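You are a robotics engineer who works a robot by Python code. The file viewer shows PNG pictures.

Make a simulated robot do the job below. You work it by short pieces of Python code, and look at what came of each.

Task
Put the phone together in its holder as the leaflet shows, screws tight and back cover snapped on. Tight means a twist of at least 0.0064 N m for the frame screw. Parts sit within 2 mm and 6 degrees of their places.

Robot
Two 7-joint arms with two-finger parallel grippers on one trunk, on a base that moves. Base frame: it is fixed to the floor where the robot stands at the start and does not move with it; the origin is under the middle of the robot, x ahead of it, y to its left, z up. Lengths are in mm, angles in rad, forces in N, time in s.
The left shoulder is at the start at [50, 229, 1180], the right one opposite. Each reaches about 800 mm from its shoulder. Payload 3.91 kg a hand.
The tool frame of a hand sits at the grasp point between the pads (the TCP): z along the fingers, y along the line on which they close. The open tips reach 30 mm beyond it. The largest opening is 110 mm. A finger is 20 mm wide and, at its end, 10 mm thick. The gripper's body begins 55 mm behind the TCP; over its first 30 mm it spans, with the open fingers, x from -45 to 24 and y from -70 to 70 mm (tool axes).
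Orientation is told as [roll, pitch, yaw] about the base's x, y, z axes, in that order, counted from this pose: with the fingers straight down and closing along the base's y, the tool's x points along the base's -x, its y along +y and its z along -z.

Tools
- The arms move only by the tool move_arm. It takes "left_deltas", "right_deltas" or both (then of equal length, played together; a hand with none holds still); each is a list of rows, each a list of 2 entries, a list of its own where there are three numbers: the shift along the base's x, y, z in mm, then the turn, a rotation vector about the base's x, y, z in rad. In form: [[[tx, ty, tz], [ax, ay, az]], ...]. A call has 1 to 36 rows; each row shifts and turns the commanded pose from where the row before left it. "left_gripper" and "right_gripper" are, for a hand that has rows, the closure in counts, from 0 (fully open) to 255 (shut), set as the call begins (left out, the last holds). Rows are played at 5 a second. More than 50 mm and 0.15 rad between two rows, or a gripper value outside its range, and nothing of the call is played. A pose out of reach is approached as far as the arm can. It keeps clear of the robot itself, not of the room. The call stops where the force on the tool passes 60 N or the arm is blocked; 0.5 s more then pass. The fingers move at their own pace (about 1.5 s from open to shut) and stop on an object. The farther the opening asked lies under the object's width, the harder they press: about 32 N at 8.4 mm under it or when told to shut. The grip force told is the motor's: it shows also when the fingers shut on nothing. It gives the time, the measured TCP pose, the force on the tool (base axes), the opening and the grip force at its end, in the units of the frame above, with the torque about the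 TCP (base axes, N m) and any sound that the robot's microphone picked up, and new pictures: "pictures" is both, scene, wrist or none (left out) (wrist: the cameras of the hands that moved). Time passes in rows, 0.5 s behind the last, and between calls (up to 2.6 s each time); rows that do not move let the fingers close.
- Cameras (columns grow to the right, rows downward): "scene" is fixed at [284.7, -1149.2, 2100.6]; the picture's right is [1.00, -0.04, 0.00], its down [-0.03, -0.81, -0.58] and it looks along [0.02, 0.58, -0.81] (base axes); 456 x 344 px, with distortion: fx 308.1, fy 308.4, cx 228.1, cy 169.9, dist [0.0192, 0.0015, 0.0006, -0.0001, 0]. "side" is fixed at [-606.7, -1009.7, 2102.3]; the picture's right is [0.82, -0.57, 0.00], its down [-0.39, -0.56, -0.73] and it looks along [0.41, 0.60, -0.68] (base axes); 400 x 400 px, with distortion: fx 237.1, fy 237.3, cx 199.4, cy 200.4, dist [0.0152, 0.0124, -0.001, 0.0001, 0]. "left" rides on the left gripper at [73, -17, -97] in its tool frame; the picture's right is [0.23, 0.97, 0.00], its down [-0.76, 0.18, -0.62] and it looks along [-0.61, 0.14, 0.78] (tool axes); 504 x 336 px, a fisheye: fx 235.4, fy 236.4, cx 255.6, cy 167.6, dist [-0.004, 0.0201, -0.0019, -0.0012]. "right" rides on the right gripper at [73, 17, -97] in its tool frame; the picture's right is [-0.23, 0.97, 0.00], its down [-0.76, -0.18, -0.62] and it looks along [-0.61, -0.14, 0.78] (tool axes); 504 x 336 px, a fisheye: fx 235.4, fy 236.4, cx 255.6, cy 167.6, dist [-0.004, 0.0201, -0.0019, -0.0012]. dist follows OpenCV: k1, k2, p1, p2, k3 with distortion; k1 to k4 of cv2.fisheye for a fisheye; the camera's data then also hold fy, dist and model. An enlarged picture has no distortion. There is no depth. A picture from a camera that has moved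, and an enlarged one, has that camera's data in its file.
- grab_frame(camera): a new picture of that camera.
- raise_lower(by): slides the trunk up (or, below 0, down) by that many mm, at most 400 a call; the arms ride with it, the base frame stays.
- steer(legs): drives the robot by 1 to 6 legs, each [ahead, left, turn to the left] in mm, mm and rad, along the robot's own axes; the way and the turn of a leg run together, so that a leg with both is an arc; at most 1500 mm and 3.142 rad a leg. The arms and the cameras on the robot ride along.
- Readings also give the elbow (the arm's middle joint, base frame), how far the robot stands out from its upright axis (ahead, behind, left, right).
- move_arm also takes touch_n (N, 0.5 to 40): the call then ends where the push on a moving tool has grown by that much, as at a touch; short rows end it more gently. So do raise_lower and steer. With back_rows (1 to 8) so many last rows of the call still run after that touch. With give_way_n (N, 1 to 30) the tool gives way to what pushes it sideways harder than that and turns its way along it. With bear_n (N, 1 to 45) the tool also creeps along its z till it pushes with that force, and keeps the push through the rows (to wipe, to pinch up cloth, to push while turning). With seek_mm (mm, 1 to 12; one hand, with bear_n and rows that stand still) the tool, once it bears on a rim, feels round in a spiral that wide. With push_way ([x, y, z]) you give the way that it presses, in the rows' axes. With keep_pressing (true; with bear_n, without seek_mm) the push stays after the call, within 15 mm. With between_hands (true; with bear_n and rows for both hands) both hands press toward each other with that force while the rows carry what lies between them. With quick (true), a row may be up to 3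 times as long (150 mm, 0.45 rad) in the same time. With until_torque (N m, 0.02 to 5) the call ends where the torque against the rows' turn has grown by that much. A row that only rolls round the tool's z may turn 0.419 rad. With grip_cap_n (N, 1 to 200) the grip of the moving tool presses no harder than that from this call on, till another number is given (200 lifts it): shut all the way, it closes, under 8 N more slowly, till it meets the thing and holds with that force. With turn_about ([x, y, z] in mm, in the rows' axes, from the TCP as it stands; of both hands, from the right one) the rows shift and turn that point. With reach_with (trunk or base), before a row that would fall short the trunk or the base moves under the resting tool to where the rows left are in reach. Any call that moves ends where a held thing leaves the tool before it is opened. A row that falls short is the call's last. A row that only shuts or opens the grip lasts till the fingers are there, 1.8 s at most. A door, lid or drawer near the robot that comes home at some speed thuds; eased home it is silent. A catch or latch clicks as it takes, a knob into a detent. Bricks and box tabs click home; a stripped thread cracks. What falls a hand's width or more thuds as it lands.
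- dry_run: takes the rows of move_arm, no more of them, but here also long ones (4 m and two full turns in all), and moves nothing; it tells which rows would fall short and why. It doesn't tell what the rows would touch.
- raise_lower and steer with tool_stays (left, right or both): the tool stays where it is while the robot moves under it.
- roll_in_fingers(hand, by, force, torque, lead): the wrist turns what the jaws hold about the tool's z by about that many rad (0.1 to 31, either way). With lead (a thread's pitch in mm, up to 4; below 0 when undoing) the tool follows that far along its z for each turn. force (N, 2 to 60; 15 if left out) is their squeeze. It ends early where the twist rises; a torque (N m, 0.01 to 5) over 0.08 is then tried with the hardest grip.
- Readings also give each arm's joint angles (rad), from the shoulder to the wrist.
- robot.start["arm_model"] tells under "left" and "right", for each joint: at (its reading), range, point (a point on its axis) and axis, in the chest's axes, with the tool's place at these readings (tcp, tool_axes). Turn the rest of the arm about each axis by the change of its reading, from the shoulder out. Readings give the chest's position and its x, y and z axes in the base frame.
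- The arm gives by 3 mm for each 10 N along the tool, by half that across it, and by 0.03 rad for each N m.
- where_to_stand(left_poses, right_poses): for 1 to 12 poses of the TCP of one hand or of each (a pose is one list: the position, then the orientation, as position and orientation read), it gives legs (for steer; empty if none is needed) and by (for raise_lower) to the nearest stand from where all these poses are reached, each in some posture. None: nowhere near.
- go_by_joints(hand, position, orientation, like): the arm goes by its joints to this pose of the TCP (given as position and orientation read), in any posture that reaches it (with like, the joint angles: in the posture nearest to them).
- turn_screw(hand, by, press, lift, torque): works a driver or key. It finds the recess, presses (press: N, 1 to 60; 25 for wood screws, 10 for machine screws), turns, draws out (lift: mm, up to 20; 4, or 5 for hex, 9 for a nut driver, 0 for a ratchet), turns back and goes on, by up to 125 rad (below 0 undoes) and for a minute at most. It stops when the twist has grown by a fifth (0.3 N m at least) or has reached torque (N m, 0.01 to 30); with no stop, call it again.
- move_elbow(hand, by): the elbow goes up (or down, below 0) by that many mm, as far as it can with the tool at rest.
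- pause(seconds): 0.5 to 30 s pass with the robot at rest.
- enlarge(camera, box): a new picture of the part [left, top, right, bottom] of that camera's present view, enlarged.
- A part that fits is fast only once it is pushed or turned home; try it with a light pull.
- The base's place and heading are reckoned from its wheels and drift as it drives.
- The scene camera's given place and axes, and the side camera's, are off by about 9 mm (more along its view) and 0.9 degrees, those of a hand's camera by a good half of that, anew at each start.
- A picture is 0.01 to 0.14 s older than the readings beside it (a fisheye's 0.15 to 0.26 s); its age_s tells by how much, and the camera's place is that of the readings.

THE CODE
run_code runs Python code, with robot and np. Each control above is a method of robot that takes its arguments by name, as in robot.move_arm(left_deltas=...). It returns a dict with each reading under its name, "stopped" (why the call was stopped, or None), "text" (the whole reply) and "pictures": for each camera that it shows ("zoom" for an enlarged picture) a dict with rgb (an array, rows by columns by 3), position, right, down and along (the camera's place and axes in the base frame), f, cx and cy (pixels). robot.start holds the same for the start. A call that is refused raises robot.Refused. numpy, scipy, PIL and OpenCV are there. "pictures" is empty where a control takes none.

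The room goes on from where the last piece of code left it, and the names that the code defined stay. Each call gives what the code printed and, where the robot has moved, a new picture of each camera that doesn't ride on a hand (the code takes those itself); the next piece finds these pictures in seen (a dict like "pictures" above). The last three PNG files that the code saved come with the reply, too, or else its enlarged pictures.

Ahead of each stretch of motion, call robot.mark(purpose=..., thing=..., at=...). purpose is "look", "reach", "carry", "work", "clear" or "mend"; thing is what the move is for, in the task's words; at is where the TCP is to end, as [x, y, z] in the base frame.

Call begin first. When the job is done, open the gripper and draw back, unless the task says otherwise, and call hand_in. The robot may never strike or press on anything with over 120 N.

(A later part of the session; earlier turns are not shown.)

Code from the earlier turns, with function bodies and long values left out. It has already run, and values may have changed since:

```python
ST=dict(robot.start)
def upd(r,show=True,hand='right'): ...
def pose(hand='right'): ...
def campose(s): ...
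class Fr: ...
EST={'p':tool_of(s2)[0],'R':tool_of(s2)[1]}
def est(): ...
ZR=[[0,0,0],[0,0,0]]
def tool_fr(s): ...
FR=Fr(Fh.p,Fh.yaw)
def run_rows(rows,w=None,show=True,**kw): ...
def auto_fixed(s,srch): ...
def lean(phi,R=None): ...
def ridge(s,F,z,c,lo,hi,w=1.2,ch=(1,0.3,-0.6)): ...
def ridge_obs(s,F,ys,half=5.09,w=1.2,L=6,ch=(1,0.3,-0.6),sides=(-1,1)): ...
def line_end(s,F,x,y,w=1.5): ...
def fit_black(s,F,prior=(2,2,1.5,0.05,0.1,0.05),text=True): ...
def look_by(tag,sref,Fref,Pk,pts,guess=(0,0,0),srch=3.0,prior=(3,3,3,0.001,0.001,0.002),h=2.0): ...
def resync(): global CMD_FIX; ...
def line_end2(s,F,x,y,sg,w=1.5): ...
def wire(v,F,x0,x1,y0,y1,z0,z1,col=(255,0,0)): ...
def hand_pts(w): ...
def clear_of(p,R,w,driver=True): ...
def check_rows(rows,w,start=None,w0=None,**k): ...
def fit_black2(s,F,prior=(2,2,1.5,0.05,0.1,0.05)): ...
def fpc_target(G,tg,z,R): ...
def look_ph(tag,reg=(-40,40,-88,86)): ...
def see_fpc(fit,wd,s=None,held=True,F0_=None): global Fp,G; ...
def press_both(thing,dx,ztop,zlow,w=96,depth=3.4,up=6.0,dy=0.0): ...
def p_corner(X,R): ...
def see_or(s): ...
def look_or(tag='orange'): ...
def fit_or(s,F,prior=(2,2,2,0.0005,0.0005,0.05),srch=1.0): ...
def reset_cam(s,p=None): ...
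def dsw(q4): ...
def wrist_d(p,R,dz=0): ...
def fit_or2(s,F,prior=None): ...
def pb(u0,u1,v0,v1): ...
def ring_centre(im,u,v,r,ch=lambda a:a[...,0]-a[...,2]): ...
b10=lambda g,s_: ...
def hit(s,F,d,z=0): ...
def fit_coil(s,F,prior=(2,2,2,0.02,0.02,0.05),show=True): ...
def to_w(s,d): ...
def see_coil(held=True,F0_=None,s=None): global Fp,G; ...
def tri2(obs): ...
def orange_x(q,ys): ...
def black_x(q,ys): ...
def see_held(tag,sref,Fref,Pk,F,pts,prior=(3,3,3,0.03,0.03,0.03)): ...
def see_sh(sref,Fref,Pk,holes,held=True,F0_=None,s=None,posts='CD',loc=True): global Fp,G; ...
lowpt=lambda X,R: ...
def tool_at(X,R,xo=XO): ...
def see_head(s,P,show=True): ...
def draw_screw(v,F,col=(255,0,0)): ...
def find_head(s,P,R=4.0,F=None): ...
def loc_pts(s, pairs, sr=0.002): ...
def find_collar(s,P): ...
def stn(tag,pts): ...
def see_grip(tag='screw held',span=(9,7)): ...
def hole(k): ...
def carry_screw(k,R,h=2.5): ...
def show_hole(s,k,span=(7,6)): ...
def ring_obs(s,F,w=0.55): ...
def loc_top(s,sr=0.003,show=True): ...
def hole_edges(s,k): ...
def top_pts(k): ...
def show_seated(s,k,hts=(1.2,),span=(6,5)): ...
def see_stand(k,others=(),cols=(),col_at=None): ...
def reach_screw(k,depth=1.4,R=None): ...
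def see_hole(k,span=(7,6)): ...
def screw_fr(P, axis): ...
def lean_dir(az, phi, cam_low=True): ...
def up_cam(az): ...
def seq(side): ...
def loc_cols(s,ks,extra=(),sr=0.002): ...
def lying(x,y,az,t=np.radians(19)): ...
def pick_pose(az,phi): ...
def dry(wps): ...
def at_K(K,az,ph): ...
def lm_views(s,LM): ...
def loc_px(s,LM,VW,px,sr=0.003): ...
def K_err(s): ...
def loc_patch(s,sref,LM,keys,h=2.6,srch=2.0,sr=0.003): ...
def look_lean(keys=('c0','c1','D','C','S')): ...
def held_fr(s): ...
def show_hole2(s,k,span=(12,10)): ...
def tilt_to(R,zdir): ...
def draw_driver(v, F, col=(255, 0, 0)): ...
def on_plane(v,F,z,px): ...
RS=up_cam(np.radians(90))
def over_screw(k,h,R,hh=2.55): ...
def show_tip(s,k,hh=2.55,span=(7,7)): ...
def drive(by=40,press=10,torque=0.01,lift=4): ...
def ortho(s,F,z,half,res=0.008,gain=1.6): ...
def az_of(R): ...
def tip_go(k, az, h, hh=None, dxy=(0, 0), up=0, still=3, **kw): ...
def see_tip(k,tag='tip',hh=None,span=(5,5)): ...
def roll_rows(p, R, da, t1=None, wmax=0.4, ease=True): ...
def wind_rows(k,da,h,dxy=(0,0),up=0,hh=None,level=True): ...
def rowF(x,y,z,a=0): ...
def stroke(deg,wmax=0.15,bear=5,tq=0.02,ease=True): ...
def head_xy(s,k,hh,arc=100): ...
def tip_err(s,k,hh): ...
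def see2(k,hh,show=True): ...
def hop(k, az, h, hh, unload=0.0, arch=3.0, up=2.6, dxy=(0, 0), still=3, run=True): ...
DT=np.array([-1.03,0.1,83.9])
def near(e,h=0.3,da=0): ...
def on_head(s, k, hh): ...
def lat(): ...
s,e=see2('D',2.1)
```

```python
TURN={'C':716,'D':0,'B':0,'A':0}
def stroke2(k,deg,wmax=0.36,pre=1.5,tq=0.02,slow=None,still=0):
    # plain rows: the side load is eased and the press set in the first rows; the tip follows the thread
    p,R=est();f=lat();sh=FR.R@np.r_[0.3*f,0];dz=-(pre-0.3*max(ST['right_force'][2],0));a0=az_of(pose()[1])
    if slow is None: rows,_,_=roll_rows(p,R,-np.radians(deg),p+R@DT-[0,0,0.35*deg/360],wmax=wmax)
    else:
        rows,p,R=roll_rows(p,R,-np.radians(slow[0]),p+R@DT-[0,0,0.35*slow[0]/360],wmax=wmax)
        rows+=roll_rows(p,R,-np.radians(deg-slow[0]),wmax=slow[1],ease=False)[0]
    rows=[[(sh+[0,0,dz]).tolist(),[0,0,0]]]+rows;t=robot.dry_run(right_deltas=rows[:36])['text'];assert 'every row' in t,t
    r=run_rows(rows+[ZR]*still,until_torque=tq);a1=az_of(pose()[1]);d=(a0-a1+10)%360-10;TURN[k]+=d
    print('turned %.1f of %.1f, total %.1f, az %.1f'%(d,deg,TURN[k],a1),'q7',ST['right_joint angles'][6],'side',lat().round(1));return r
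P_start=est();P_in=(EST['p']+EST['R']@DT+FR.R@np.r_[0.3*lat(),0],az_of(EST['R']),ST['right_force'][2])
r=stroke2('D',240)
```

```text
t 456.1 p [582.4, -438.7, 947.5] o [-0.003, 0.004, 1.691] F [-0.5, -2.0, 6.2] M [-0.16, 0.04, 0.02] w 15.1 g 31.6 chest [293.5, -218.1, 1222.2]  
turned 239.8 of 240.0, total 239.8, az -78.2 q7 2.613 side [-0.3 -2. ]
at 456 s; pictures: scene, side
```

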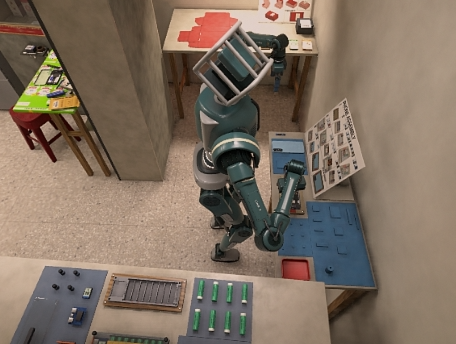

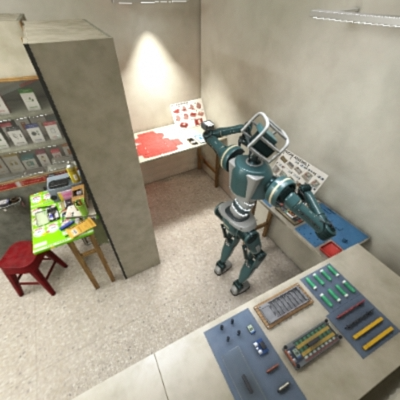

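```python
def rewind(k,deg_done,back=273,press=0.9,dxy=(0,0)):
    p,R=est();up=0.3*max(ST['right_force'][2],0)+2.4;f=lat()
    rows=[[(FR.R@np.r_[0.2*f,0]+[0,0,up*0.55]).tolist(),[0,0,0]],[[0,0,up*0.45],[0,0,0]]];p=p+np.sum([r_[0] for r_ in rows],0)
    top=P_in[0]+[0,0,0.3*max(P_in[2],0)+1.0-0.35*deg_done/360]+FR.R@[dxy[0],dxy[1],0]
    r2,p,R=roll_rows(p,R,np.radians(back),top+[0,0,1.6]);rows+=r2+[[[0,0,-1.4],[0,0,0]],[[0,0,-0.2-press],[0,0,0]]]
    t=robot.dry_run(right_deltas=rows)['text'];assert 'every row' in t,t
    return run_rows(rows+[ZR]*3)
r=rewind('D',240)
hD=2.1-0.35*240/360
s,e=see2('D',hD);print(on_head(s,'D',hD),lat(),ST['right_joint angles'])
```

```text
t 460.2 p [580.0, -439.0, 947.3] o [-0.001, -0.002, 0.168] F [0.5, 0.1, 0.6] M [0.0, -0.04, -0.01] w 15.1 g 32.5 chest [294.3, -219.6, 1221.9]  
  top: ring 43 feats 5 res 0.32 move [-0.04 -0.14 -0.15  0.67 -0.45  0.22] sd [0.36 0.47 0.51 2.2  2.09 1.11]
tip from head [-0.28 -0.11 -0.62] head at [-0.09  0.09] 0.24 az -165.5
[-0.542 -0.113] [0.477 0.061] [0.908, 1.129, -1.227, 2.438, -1.951, 1.602, -2.047]
at 460 s; pictures: scene, side, c.png
```

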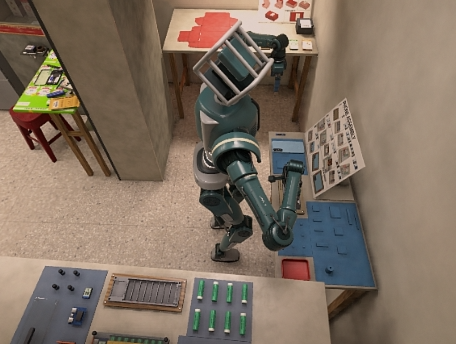

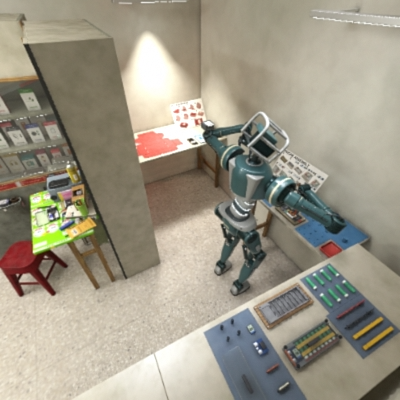

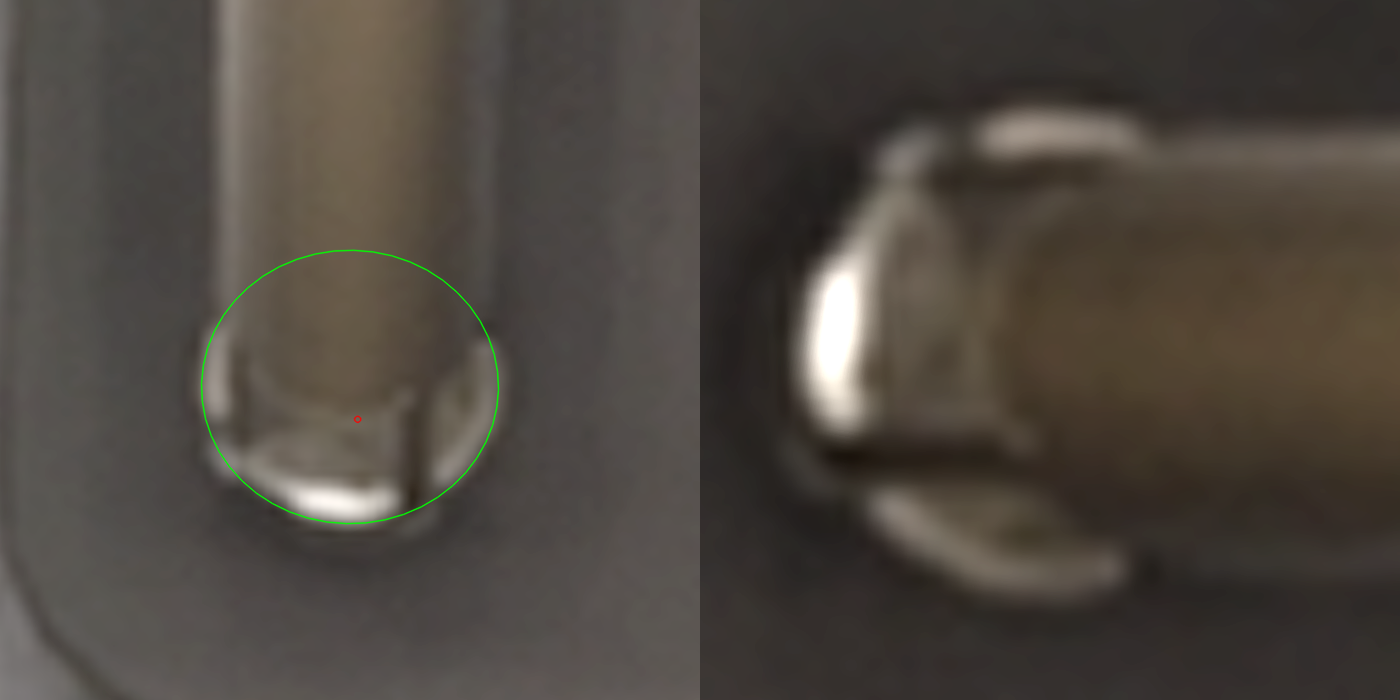

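```python
def mark_in(): 
    global P_in;P_in=(EST['p']+EST['R']@DT+FR.R@np.r_[0.3*lat(),0],az_of(EST['R']),ST['right_force'][2])
mark_in();TURN['D']-=3
r=stroke2('D',273,wmax=0.27)
if not r['stopped']:
    r=rewind('D',273)
    hD=2.1-0.35*TURN['D']/360
    s,e=see2('D',hD);print(on_head(s,'D',hD),lat())
```

```text
t 465.0 p [582.8, -438.2, 947.4] o [0.003, 0.012, 1.685] F [0.6, -4.0, 3.6] M [-0.28, -0.02, -0.02] w 15.1 g 32.1 chest [294.6, -218.5, 1223.2]  
turned 273.1 of 273.0, total 509.9, az -78.6 q7 2.615 side [ 0.6 -3.4]
t 469.1 p [580.0, -438.2, 948.2] o [0.002, 0.001, 0.167] F [-0.4, -0.7, 0.6] M [0.04, -0.03, 0.02] w 15.1 g 31.9 chest [294.7, -218.4, 1223.1]  
  top: ring 41 feats 5 res 0.34 move [ 0.18 -0.12  0.04  0.61  0.88  0.13] sd [0.36 0.47 0.52 2.21 2.11 1.09]
tip from head [-0.15  0.38  0.7 ] head at [-0.18  0.06] 0.22 az -165.6
[0.138 0.388] [0.184 0.258]
at 469 s; pictures: scene, side, c.png
```

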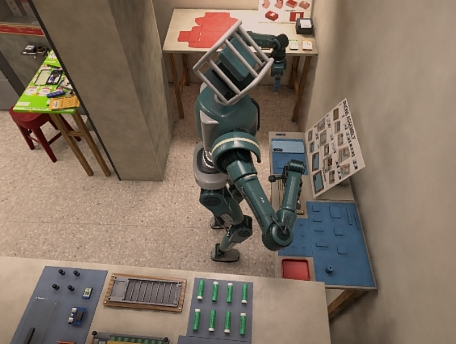

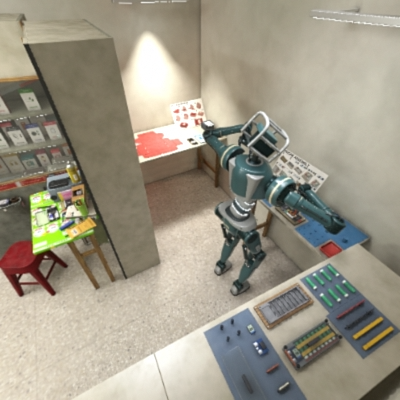

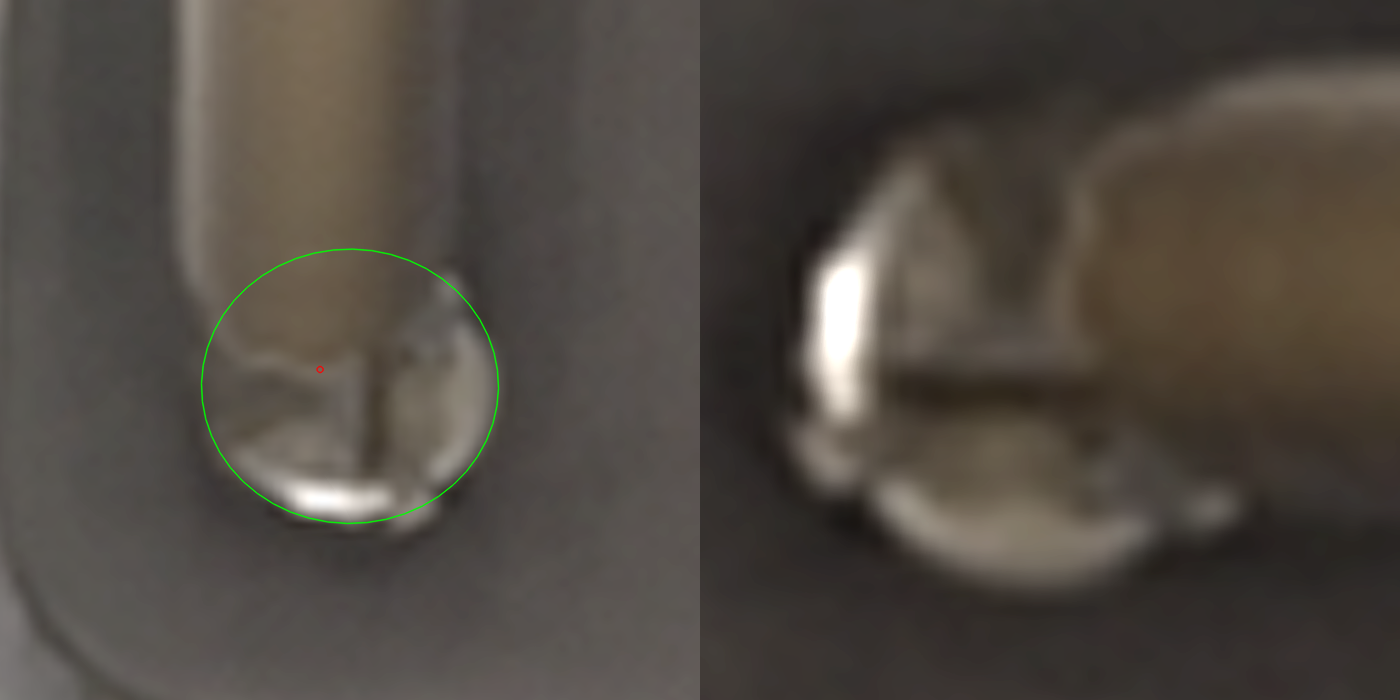

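```python
r=run_rows([rowF(-0.08,-0.3,-0.4),rowF(-0.08,-0.25,-0.4),rowF(-0.05,-0.2,-0.4)]+[ZR]*3)
s,e=see2('D',hD);print(on_head(s,'D',hD),lat())
```

```text
t 470.4 p [580.6, -440.3, 949.1] o [0.002, 0.001, 0.167] F [0.1, 0.2, 0.3] M [-0.05, 0.01, 0.01] w 15.1 g 31.9 chest [294.7, -218.4, 1223.1]  
  top: ring 44 feats 5 res 0.45 move [ 0.08 -0.03  0.03  0.17  0.4   0.01] sd [0.4  0.47 0.51 2.22 2.27 1.07]
tip from head [-0.43 -0.53  1.02] head at [-0.06  0.03] 0.24 az -165.6
[-0.014 -0.521] [-0.038 -0.441]
at 470 s; pictures: scene, side, c.png
```

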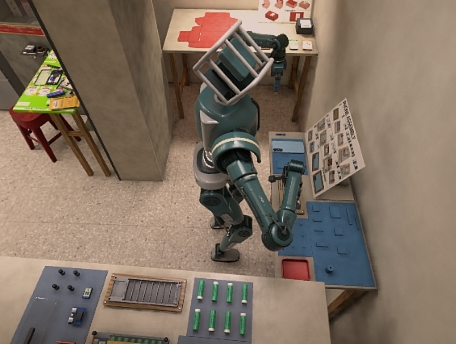

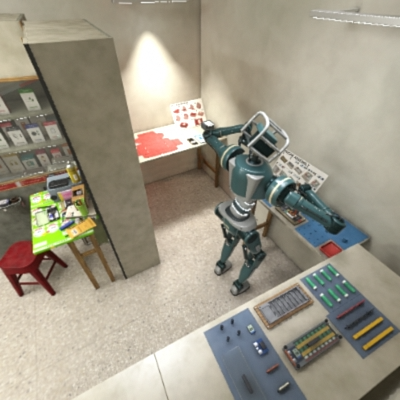

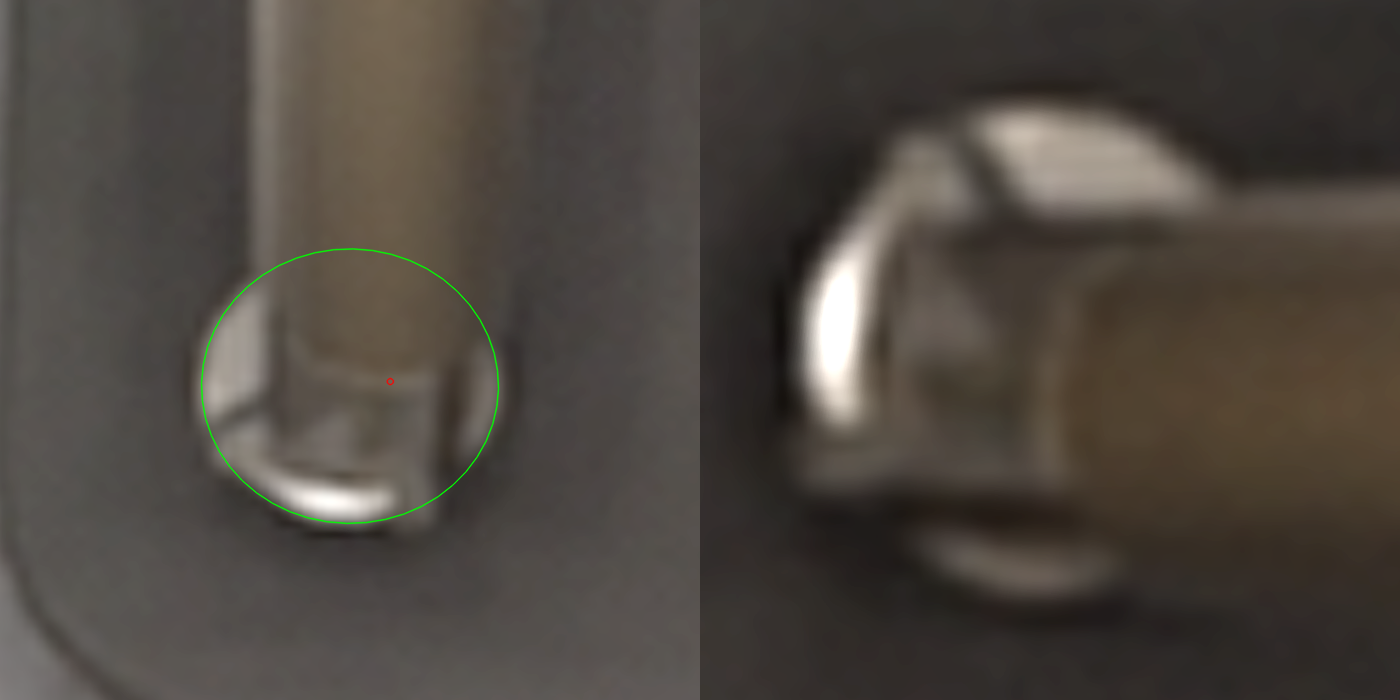

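```python
r=run_rows([rowF(0.05,0.15,-0.7),rowF(0.05,0.2,-0.5),rowF(0.05,0.25,-0.3)]+[ZR]*3)
s,e=see2('D',hD);print(on_head(s,'D',hD),lat())
```

```text
t 471.7 p [580.7, -440.2, 948.9] o [0.002, -0.001, 0.167] F [-0.5, -0.2, 4.7] M [-0.02, 0.04, -0.02] w 15.1 g 31.8 chest [294.4, -218.2, 1223.2]  
  top: ring 43 feats 5 res 0.48 move [ 0.05 -0.2  -0.09  0.86  0.02  0.37] sd [0.36 0.49 0.52 2.28 2.1  1.15]
tip from head [ 0.01 -0.49  0.39] head at [-0.18  0.03] 0.26 az -165.6
[ 0.171 -0.483] [-0.459 -0.271]
at 472 s; pictures: scene, side, c.png
```

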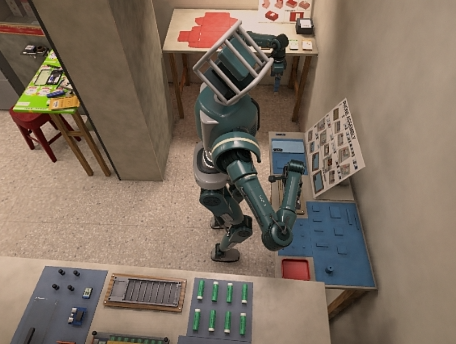

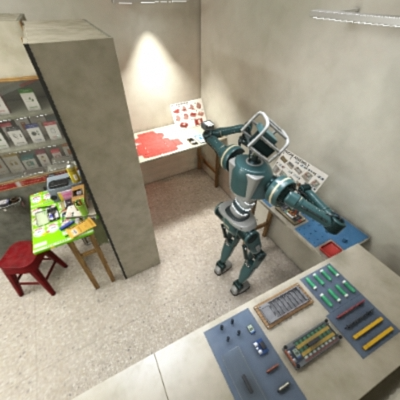

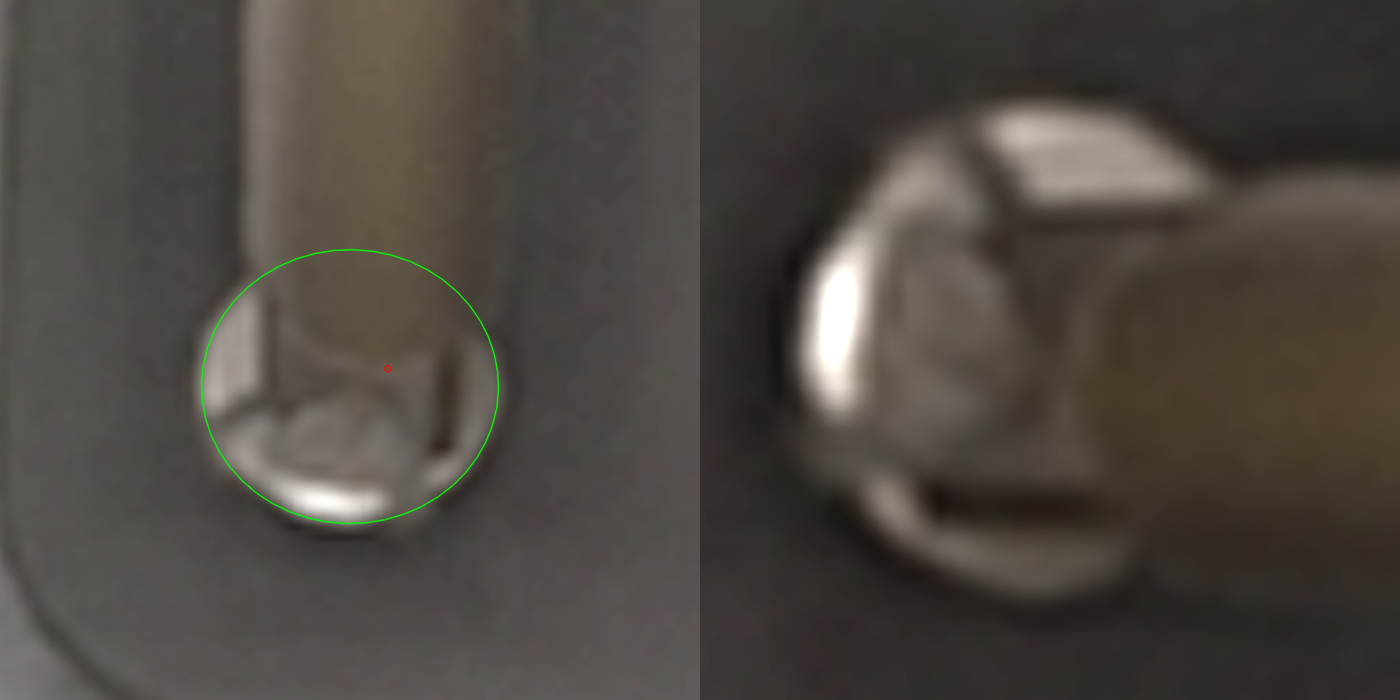

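```python
def slide(k,hh,s,extra=0.15,dz=0):
    Fh=Fr(hole(k),FR.yaw);u=Fh.inv(campose(s)[0])[:2];u/=np.linalg.norm(u);o=on_head(s,k,hh)-0.17*u;n=np.linalg.norm(o);Fz=max(ST['right_force'][2],0)
    d=-o/n*(n+extra+0.35*0.38*max(Fz-dz/0.3,1))+0.35*lat();m=max(3,int(np.ceil(np.linalg.norm(d)/0.35)));print('offset',o.round(2),'slide',d.round(2))
    run_rows([rowF(d[0]/m,d[1]/m,dz if i==0 else 0) for i in range(m)]+[ZR]*3)
    s,e=see2(k,hh);print(on_head(s,k,hh),lat());return s,e
s,e=slide('D',hD,s)
```

```text
offset [ 0.34 -0.48] slide [-0.95  1.02]
t 473.2 p [581.8, -438.3, 949.0] o [-0.004, 0.0, 0.167] F [-1.2, -2.0, 8.0] M [-0.16, 0.07, -0.02] w 15.1 g 32.4 chest [294.3, -218.2, 1223.2]  
  top: ring 43 feats 5 res 0.44 move [ 0.11 -0.03 -0.06  0.32  0.34  0.05] sd [0.36 0.48 0.51 2.22 2.1  1.1 ]
tip from head [-0.13 -0.28  0.95] head at [-0.12  0.03] 0.25 az -165.6
[ 0.268 -0.276] [-0.739 -1.994]
at 473 s; pictures: scene, side, c.png
```

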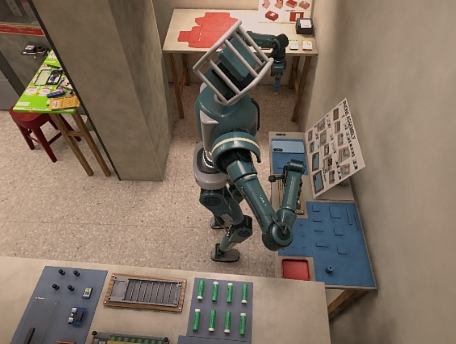

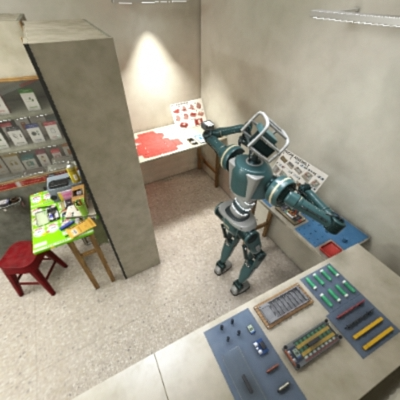

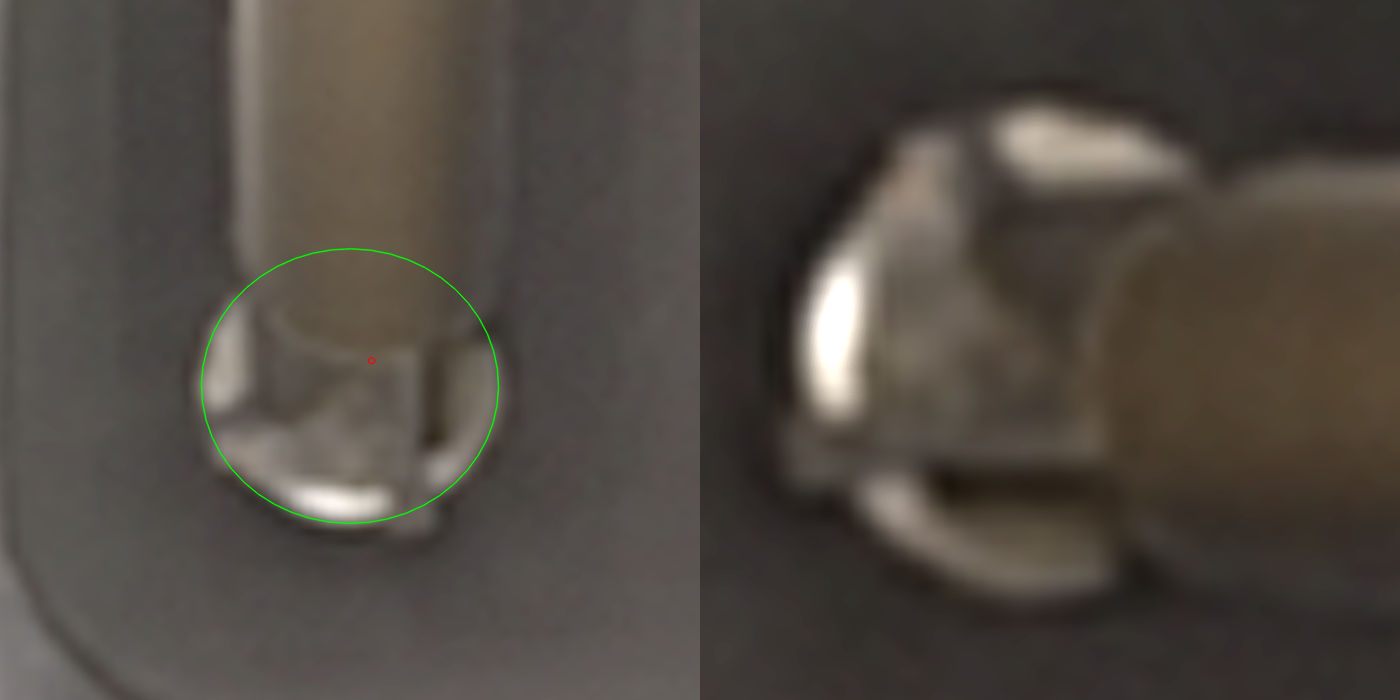

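```python
r=run_rows([rowF(-0.25,-0.25,0.8),rowF(-0.3,-0.05,0),rowF(-0.3,0,0),rowF(-0.2,0,0)]+[ZR]*3)
s,e=see2('D',hD);print(on_head(s,'D',hD),lat())
```

```text
t 474.7 p [580.3, -436.7, 947.4] o [-0.003, -0.003, 0.165] F [1.4, -1.3, 2.5] M [-0.16, -0.15, -0.01] w 15.1 g 32.1 chest [294.6, -218.4, 1223.2]  
  top: ring 41 feats 5 res 0.35 move [ 0.06 -0.17 -0.12  0.66 -0.1   0.52] sd [0.38 0.48 0.51 2.24 2.16 1.12]
tip from head [-0.44  0.36  0.73] head at [-0.12  0.  ] 0.23 az -165.6
[-0.136  0.363] [ 1.855 -1.631]
at 475 s; pictures: scene, side, c.png
```

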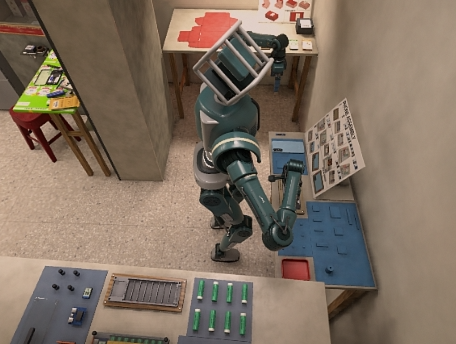

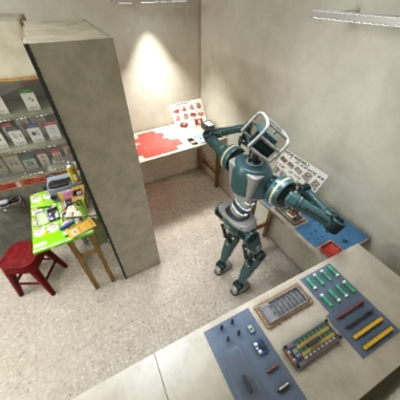

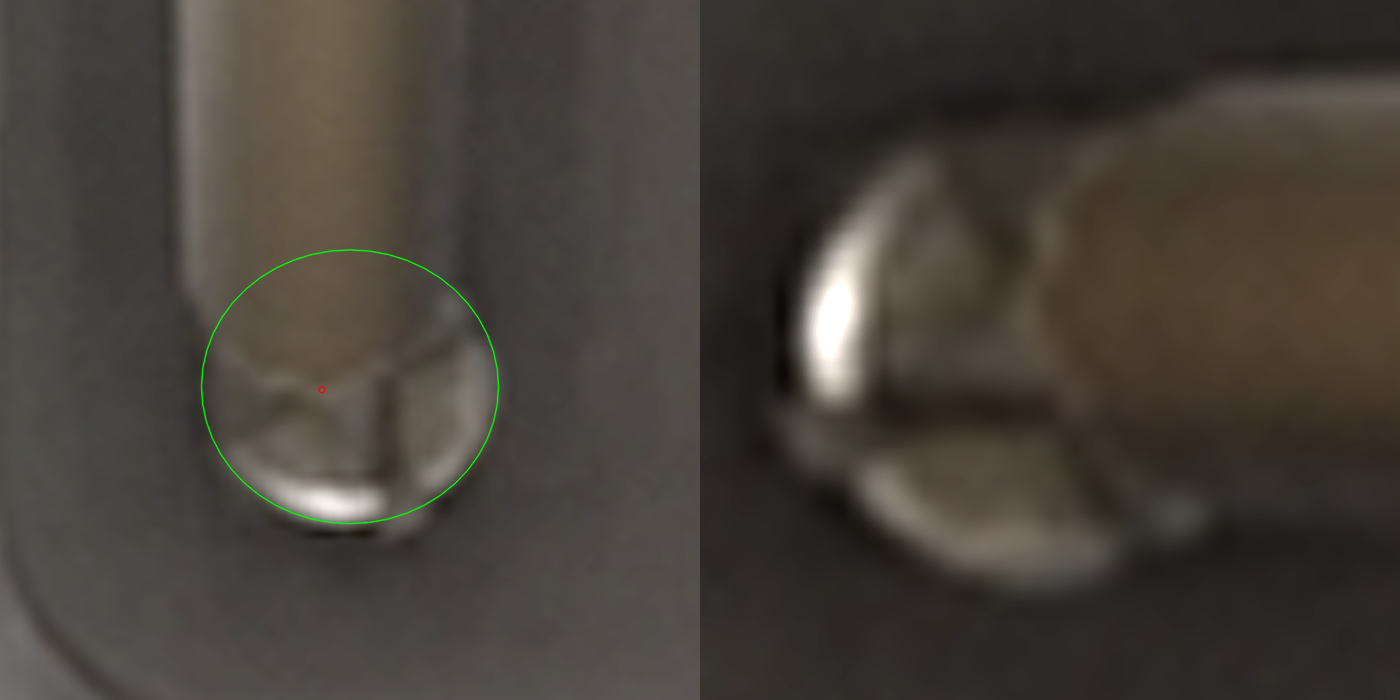

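```python
r=run_rows([rowF(0.3,-0.35,-0.3,-0.03),rowF(0.15,-0.3,-0.1,-0.03),rowF(0.1,-0.25,0,0.04),rowF(0.0,-0.2,0,0.04),rowF(0,-0.1,0,-0.03)]+[ZR]*3)
s,e=see2('D',hD);print(on_head(s,'D',hD),lat())
```

```text
t 476.4 p [579.0, -439.2, 947.7] o [0.002, -0.008, 0.16] F [1.1, -0.2, 5.0] M [0.04, -0.13, -0.02] w 15.1 g 32.3 chest [294.6, -218.1, 1223.2]  
  top: ring 43 feats 5 res 0.28 move [ 0.12 -0.15 -0.12  0.77  0.19  0.38] sd [0.37 0.49 0.51 2.23 2.1  1.14]
tip from head [-0.41  0.19  0.52] head at [-0.12  0.03] 0.23 az -166.1
[-0.193  0.191] [1.424 0.464]
at 476 s; pictures: scene, side, c.png
```

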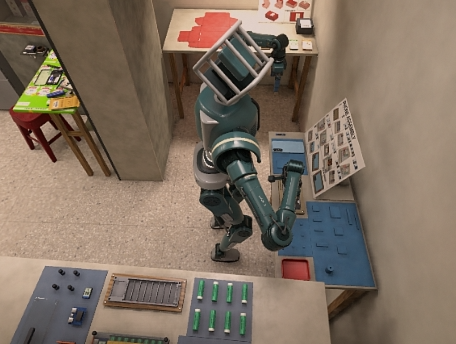

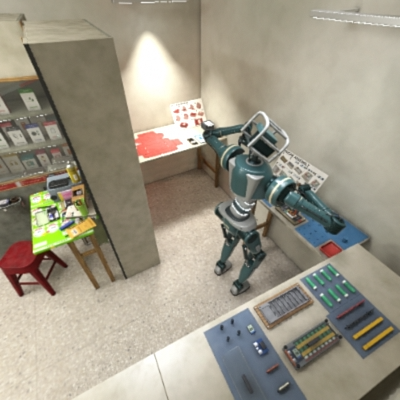

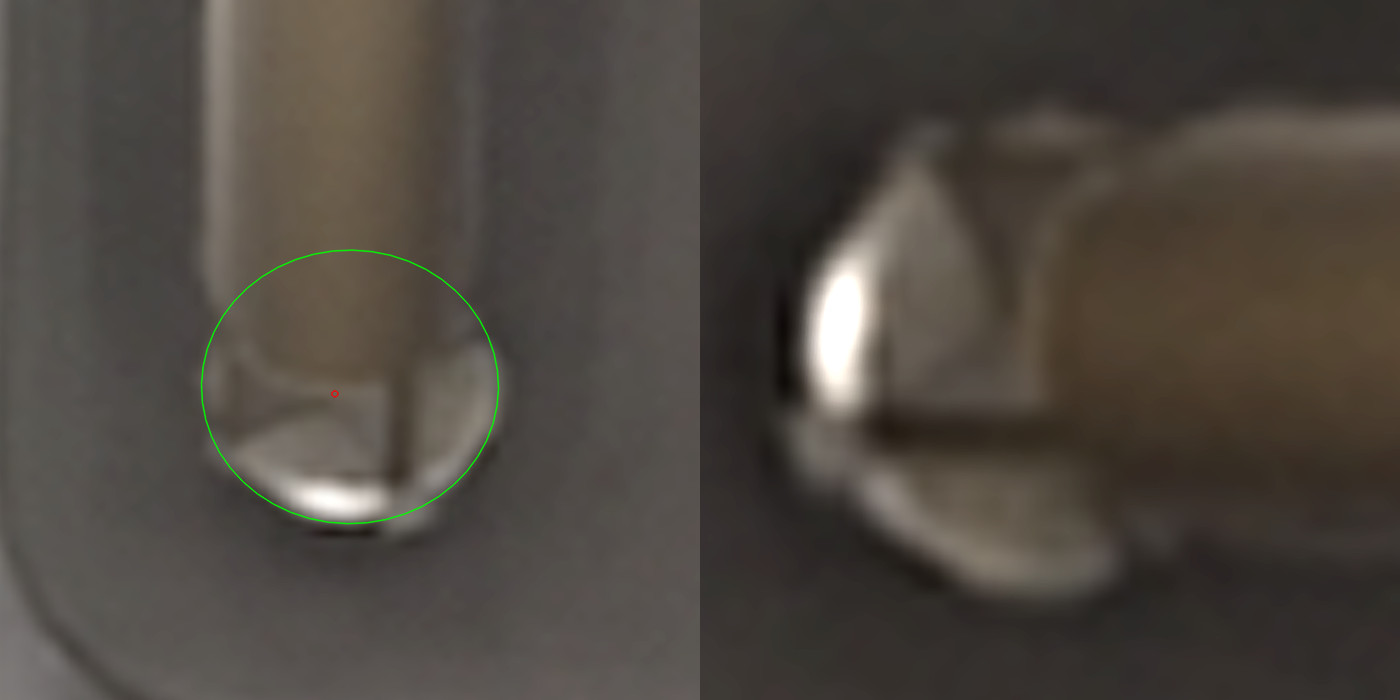

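```python
r=run_rows([rowF(0.12,-0.18,0,-0.022)]*4+[ZR]*3)
s,e=see2('D',hD);print(on_head(s,'D',hD),lat())
```

```text
t 477.9 p [578.8, -439.2, 947.7] o [0.004, -0.011, 0.076] F [2.3, 0.0, 5.5] M [0.05, -0.15, 0.01] w 15.1 g 31.9 chest [294.5, -218.1, 1223.1]  
  top: ring 53 feats 5 res 0.31 move [ 0.09  0.15  0.23 -0.67  0.9  -0.41] sd [0.33 0.46 0.48 2.06 2.03 1.1 ]
tip from head [-0.66  0.16  1.07] head at [-0.21 -0.03] 0.21 az -170.9
[-0.2    0.124] [1.841 0.636]
at 478 s; pictures: scene, side, c.png
```

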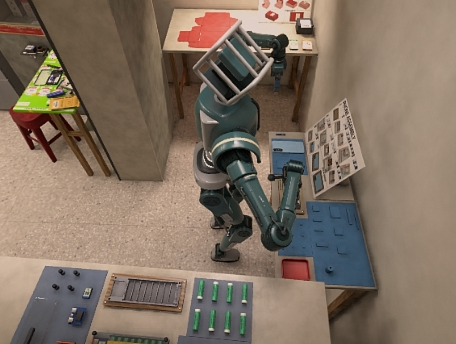

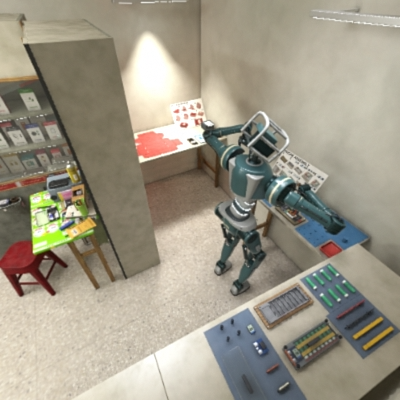

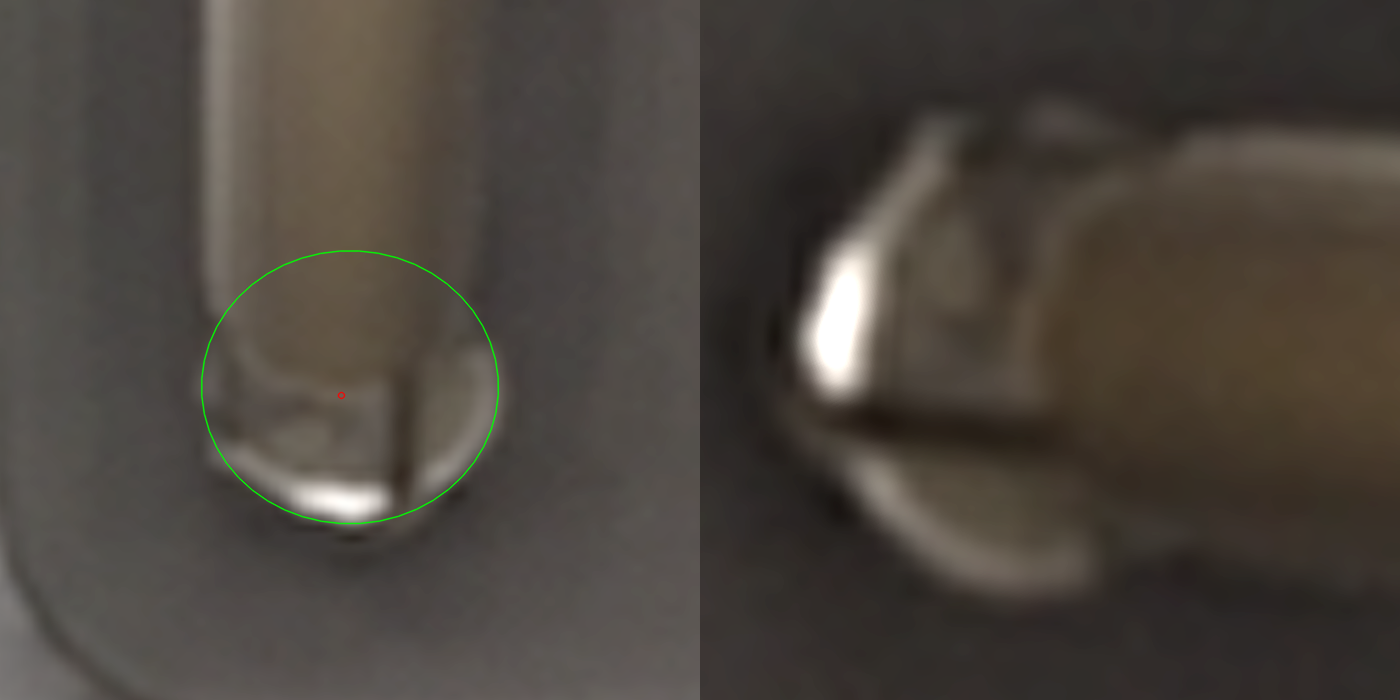

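```python
TURN['D']=510+5+5
r=stroke2('D',235,wmax=0.27,slow=(155,0.07),pre=1.5,still=3)
hD=1.35
EST['p']=hole('D')+[0,0,hD-0.5]-EST['R']@DT
s,e=see2('D',hD);print(on_head(s,'D',hD),lat())
```

```text
t 485.2 p [584.4, -438.6, 947.4] o [-0.002, 0.002, 2.252] F [-0.2, -1.3, 2.5] M [-0.13, 0.02, 0.0] w 15.1 g 31.6 chest [294.0, -219.4, 1219.7]  
turned 235.3 of 235.0, total 755.3, az -46.1 q7 2.063 side [-0.1 -1.5]
  top: ring 90 feats 10 res 0.65 move [ 0.05 -0.01 -0.02  0.13  0.25  0.  ] sd [0.38 0.14 0.26 1.12 1.99 0.3 ]
tip from head [-0.06  0.43 -1.75] head at [0.33 0.15] 0.25 az -46.0
[ 0.307 -0.235] [-0.102 -1.512]
at 485 s; pictures: scene, side, c.png
```

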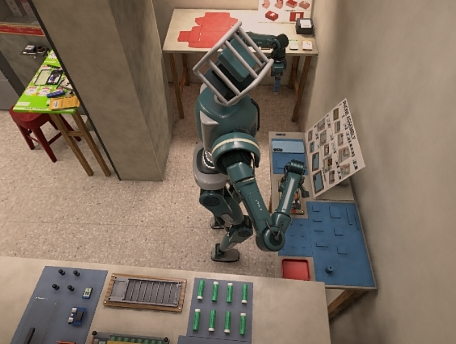

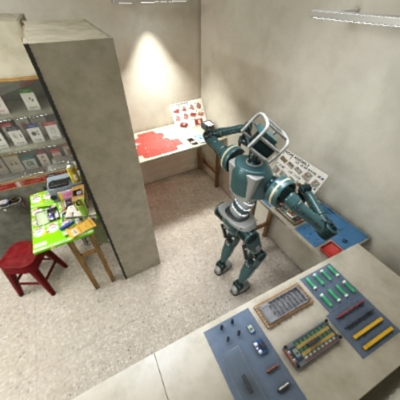

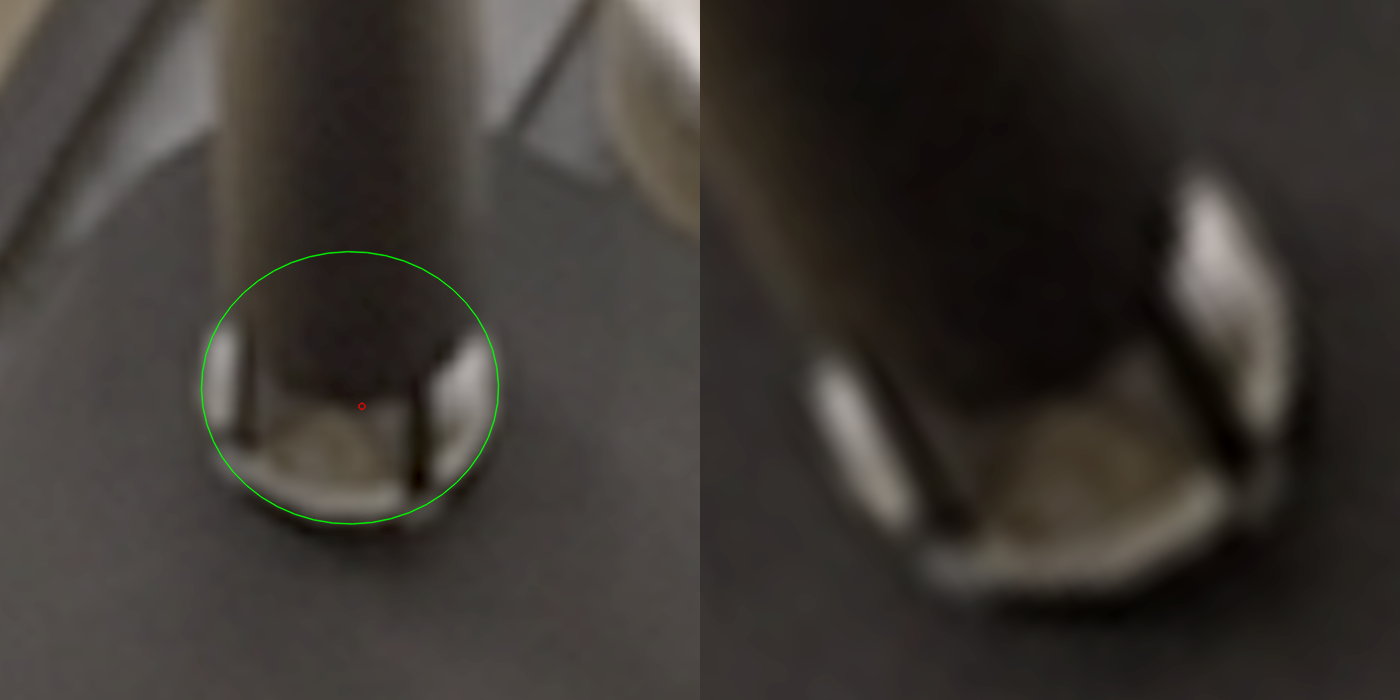

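```python
print(ST["right joints allow a turn about the tool's z of"])
p,R=est();rows=roll_rows(p,R,-np.radians(54),wmax=0.075,ease=False)[0];rows[0][0][2]-=0.5
print(robot.dry_run(right_deltas=rows)['text'])
a0=az_of(pose()[1]);r=run_rows(rows,until_torque=0.02);d=a0-az_of(pose()[1]);TURN['D']+=d;print(d,TURN,ST['right_joint angles'])
```

```text
[1.047, -5.061]
every row is in reach
t 488.2 p [582.3, -438.9, 946.9] o [-0.005, 0.003, 1.312] F [-1.4, -1.5, 6.5] M [-0.18, 0.05, 0.02] w 15.1 g 32.4 chest [293.8, -219.4, 1219.7]  
53.858032742297375 {'C': 716, 'D': np.float64(809.1824165218302), 'B': 0, 'A': 0} [0.463, 0.972, -0.719, 2.433, -2.054, 1.862, 2.971]
at 488 s; pictures: scene, side
```

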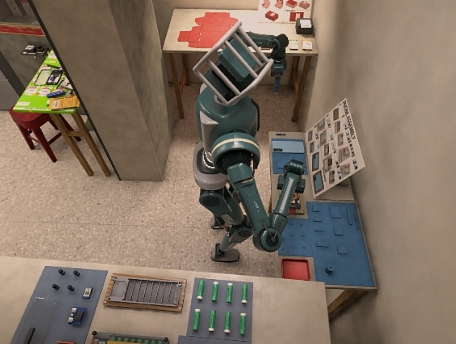

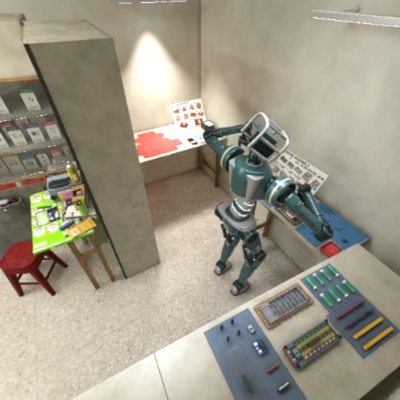

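```python
def twist(n=6):
    m=[ST['right_moment'][2]]
    for i in range(n): r=upd(robot.pause(seconds=0.5),False);m.append(r['right_moment'][2])
    print('twist',m,'mean %.3f +- %.3f'%(np.mean(m),0.02/np.sqrt(len(m))));return np.mean(m)
twist(6)
E0=est()
s,e=see2('D',hD);print(on_head(s,'D',hD),lat())
```

```text
twist [0.02, 0.01, 0.03, 0.05, 0.04, 0.01, 0.01] mean 0.024 +- 0.008
  top: ring 0 feats 5 res 0.07 move [ 0.03 -0.01  0.06 -0.22  0.11  0.52] sd [0.65 0.62 1.07 2.93 2.93 2.68]
tip from head [ 0.06 -0.15 -0.54] head at [0.24 0.24] 0.25 az -100.0
[-0.034 -0.354] [-0.488 -2.164]
at 491 s; pictures: scene, side, c.png
```

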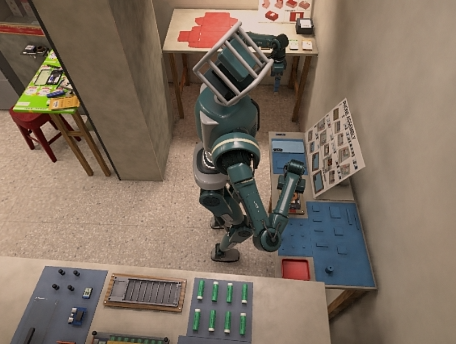

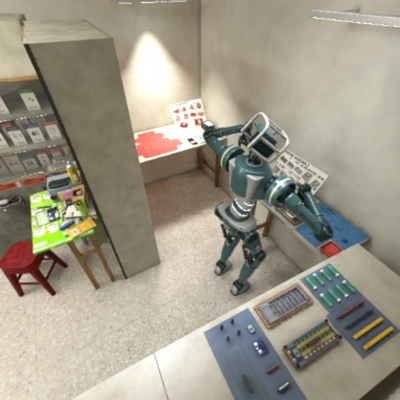

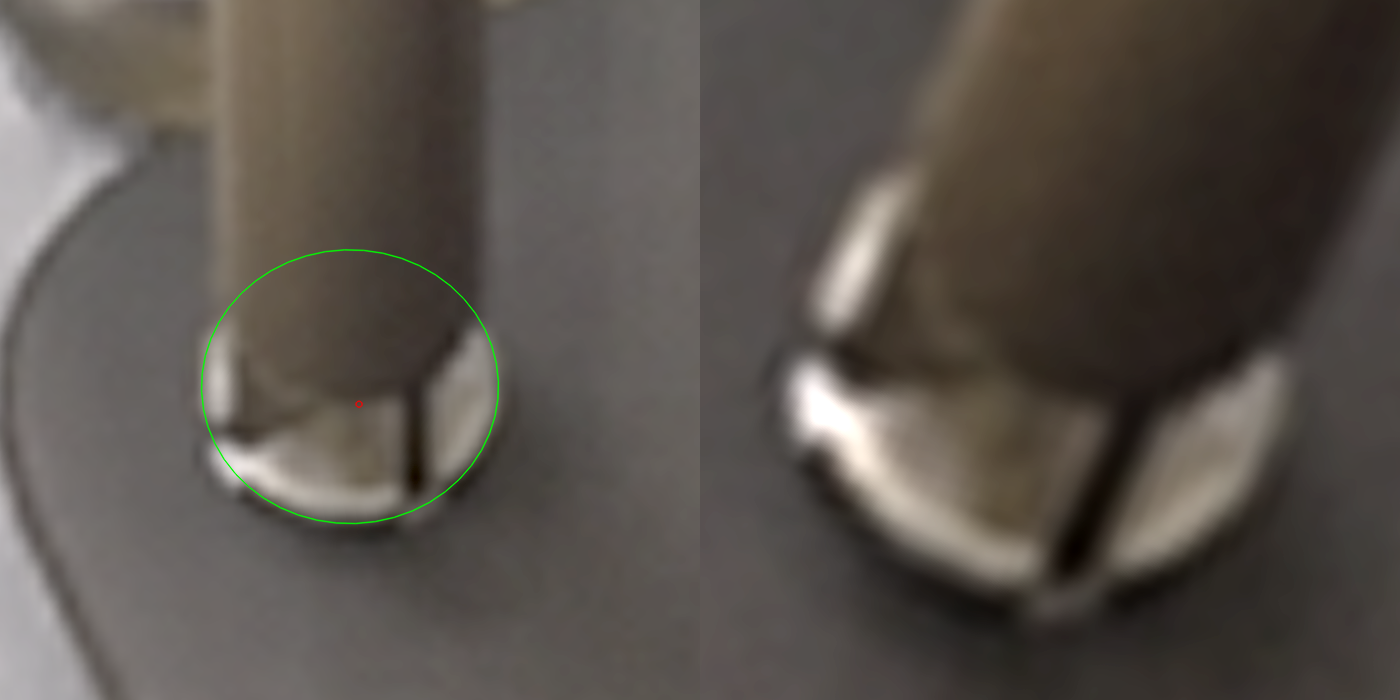

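```python
p,R=est();rows=roll_rows(p,R,-np.radians(6),wmax=0.06,ease=False)[0]
print(robot.dry_run(right_deltas=rows)['text'])
a0=az_of(pose()[1]);r=run_rows(rows,until_torque=0.02);d=a0-az_of(pose()[1]);TURN['D']+=d;print(d,ST['right_joint angles'])
twist(8)
```

```text
every row is in reach
t 492.1 p [582.4, -438.7, 946.9] o [-0.002, 0.005, 1.207] F [-0.9, -2.4, 4.8] M [-0.24, 0.02, 0.05] w 15.1 g 31.8 chest [294.7, -218.6, 1220.8]  
5.844169510334368 [0.337, 0.869, -0.571, 2.429, -2.124, 1.974, 3.005]
twist [0.05, -0.01, -0.03, -0.01, -0.01, -0.02, 0.01, 0.02, 0.04] mean 0.004 +- 0.007
at 496 s; pictures: scene, side
```

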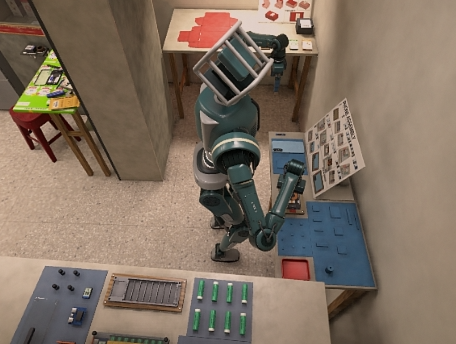

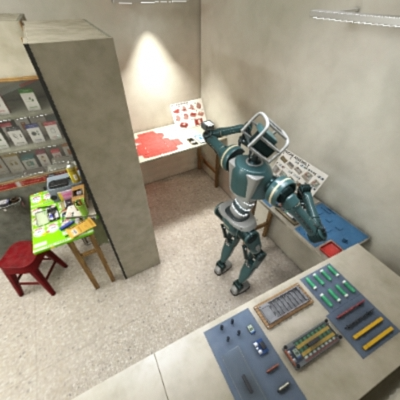

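```python
print(ST["right joints allow a turn about the tool's z of"],ST['right_elbow'])
p,R=est();rows=roll_rows(p,R,-np.radians(60),wmax=0.07,ease=False)[0]
print(len(rows),robot.dry_run(right_deltas=rows)['text'])
```

```text
[0.0, -6.109] [433.0, -675.7, 1029.3]
15 right hand would fall short: row 2, 3, 4, 5, 6, 7, 8, 9, 10, 11, 12, 13, 14, 15 (row 2: joint 6, 7 at its end (1 is at the shoulder); short by 1.0 mm and 0.07 rad; another posture of the arm reaches the last pose; with reach_with the robot looks for a place from which the rows are in reach)
at 496 s; pictures: scene, side
```

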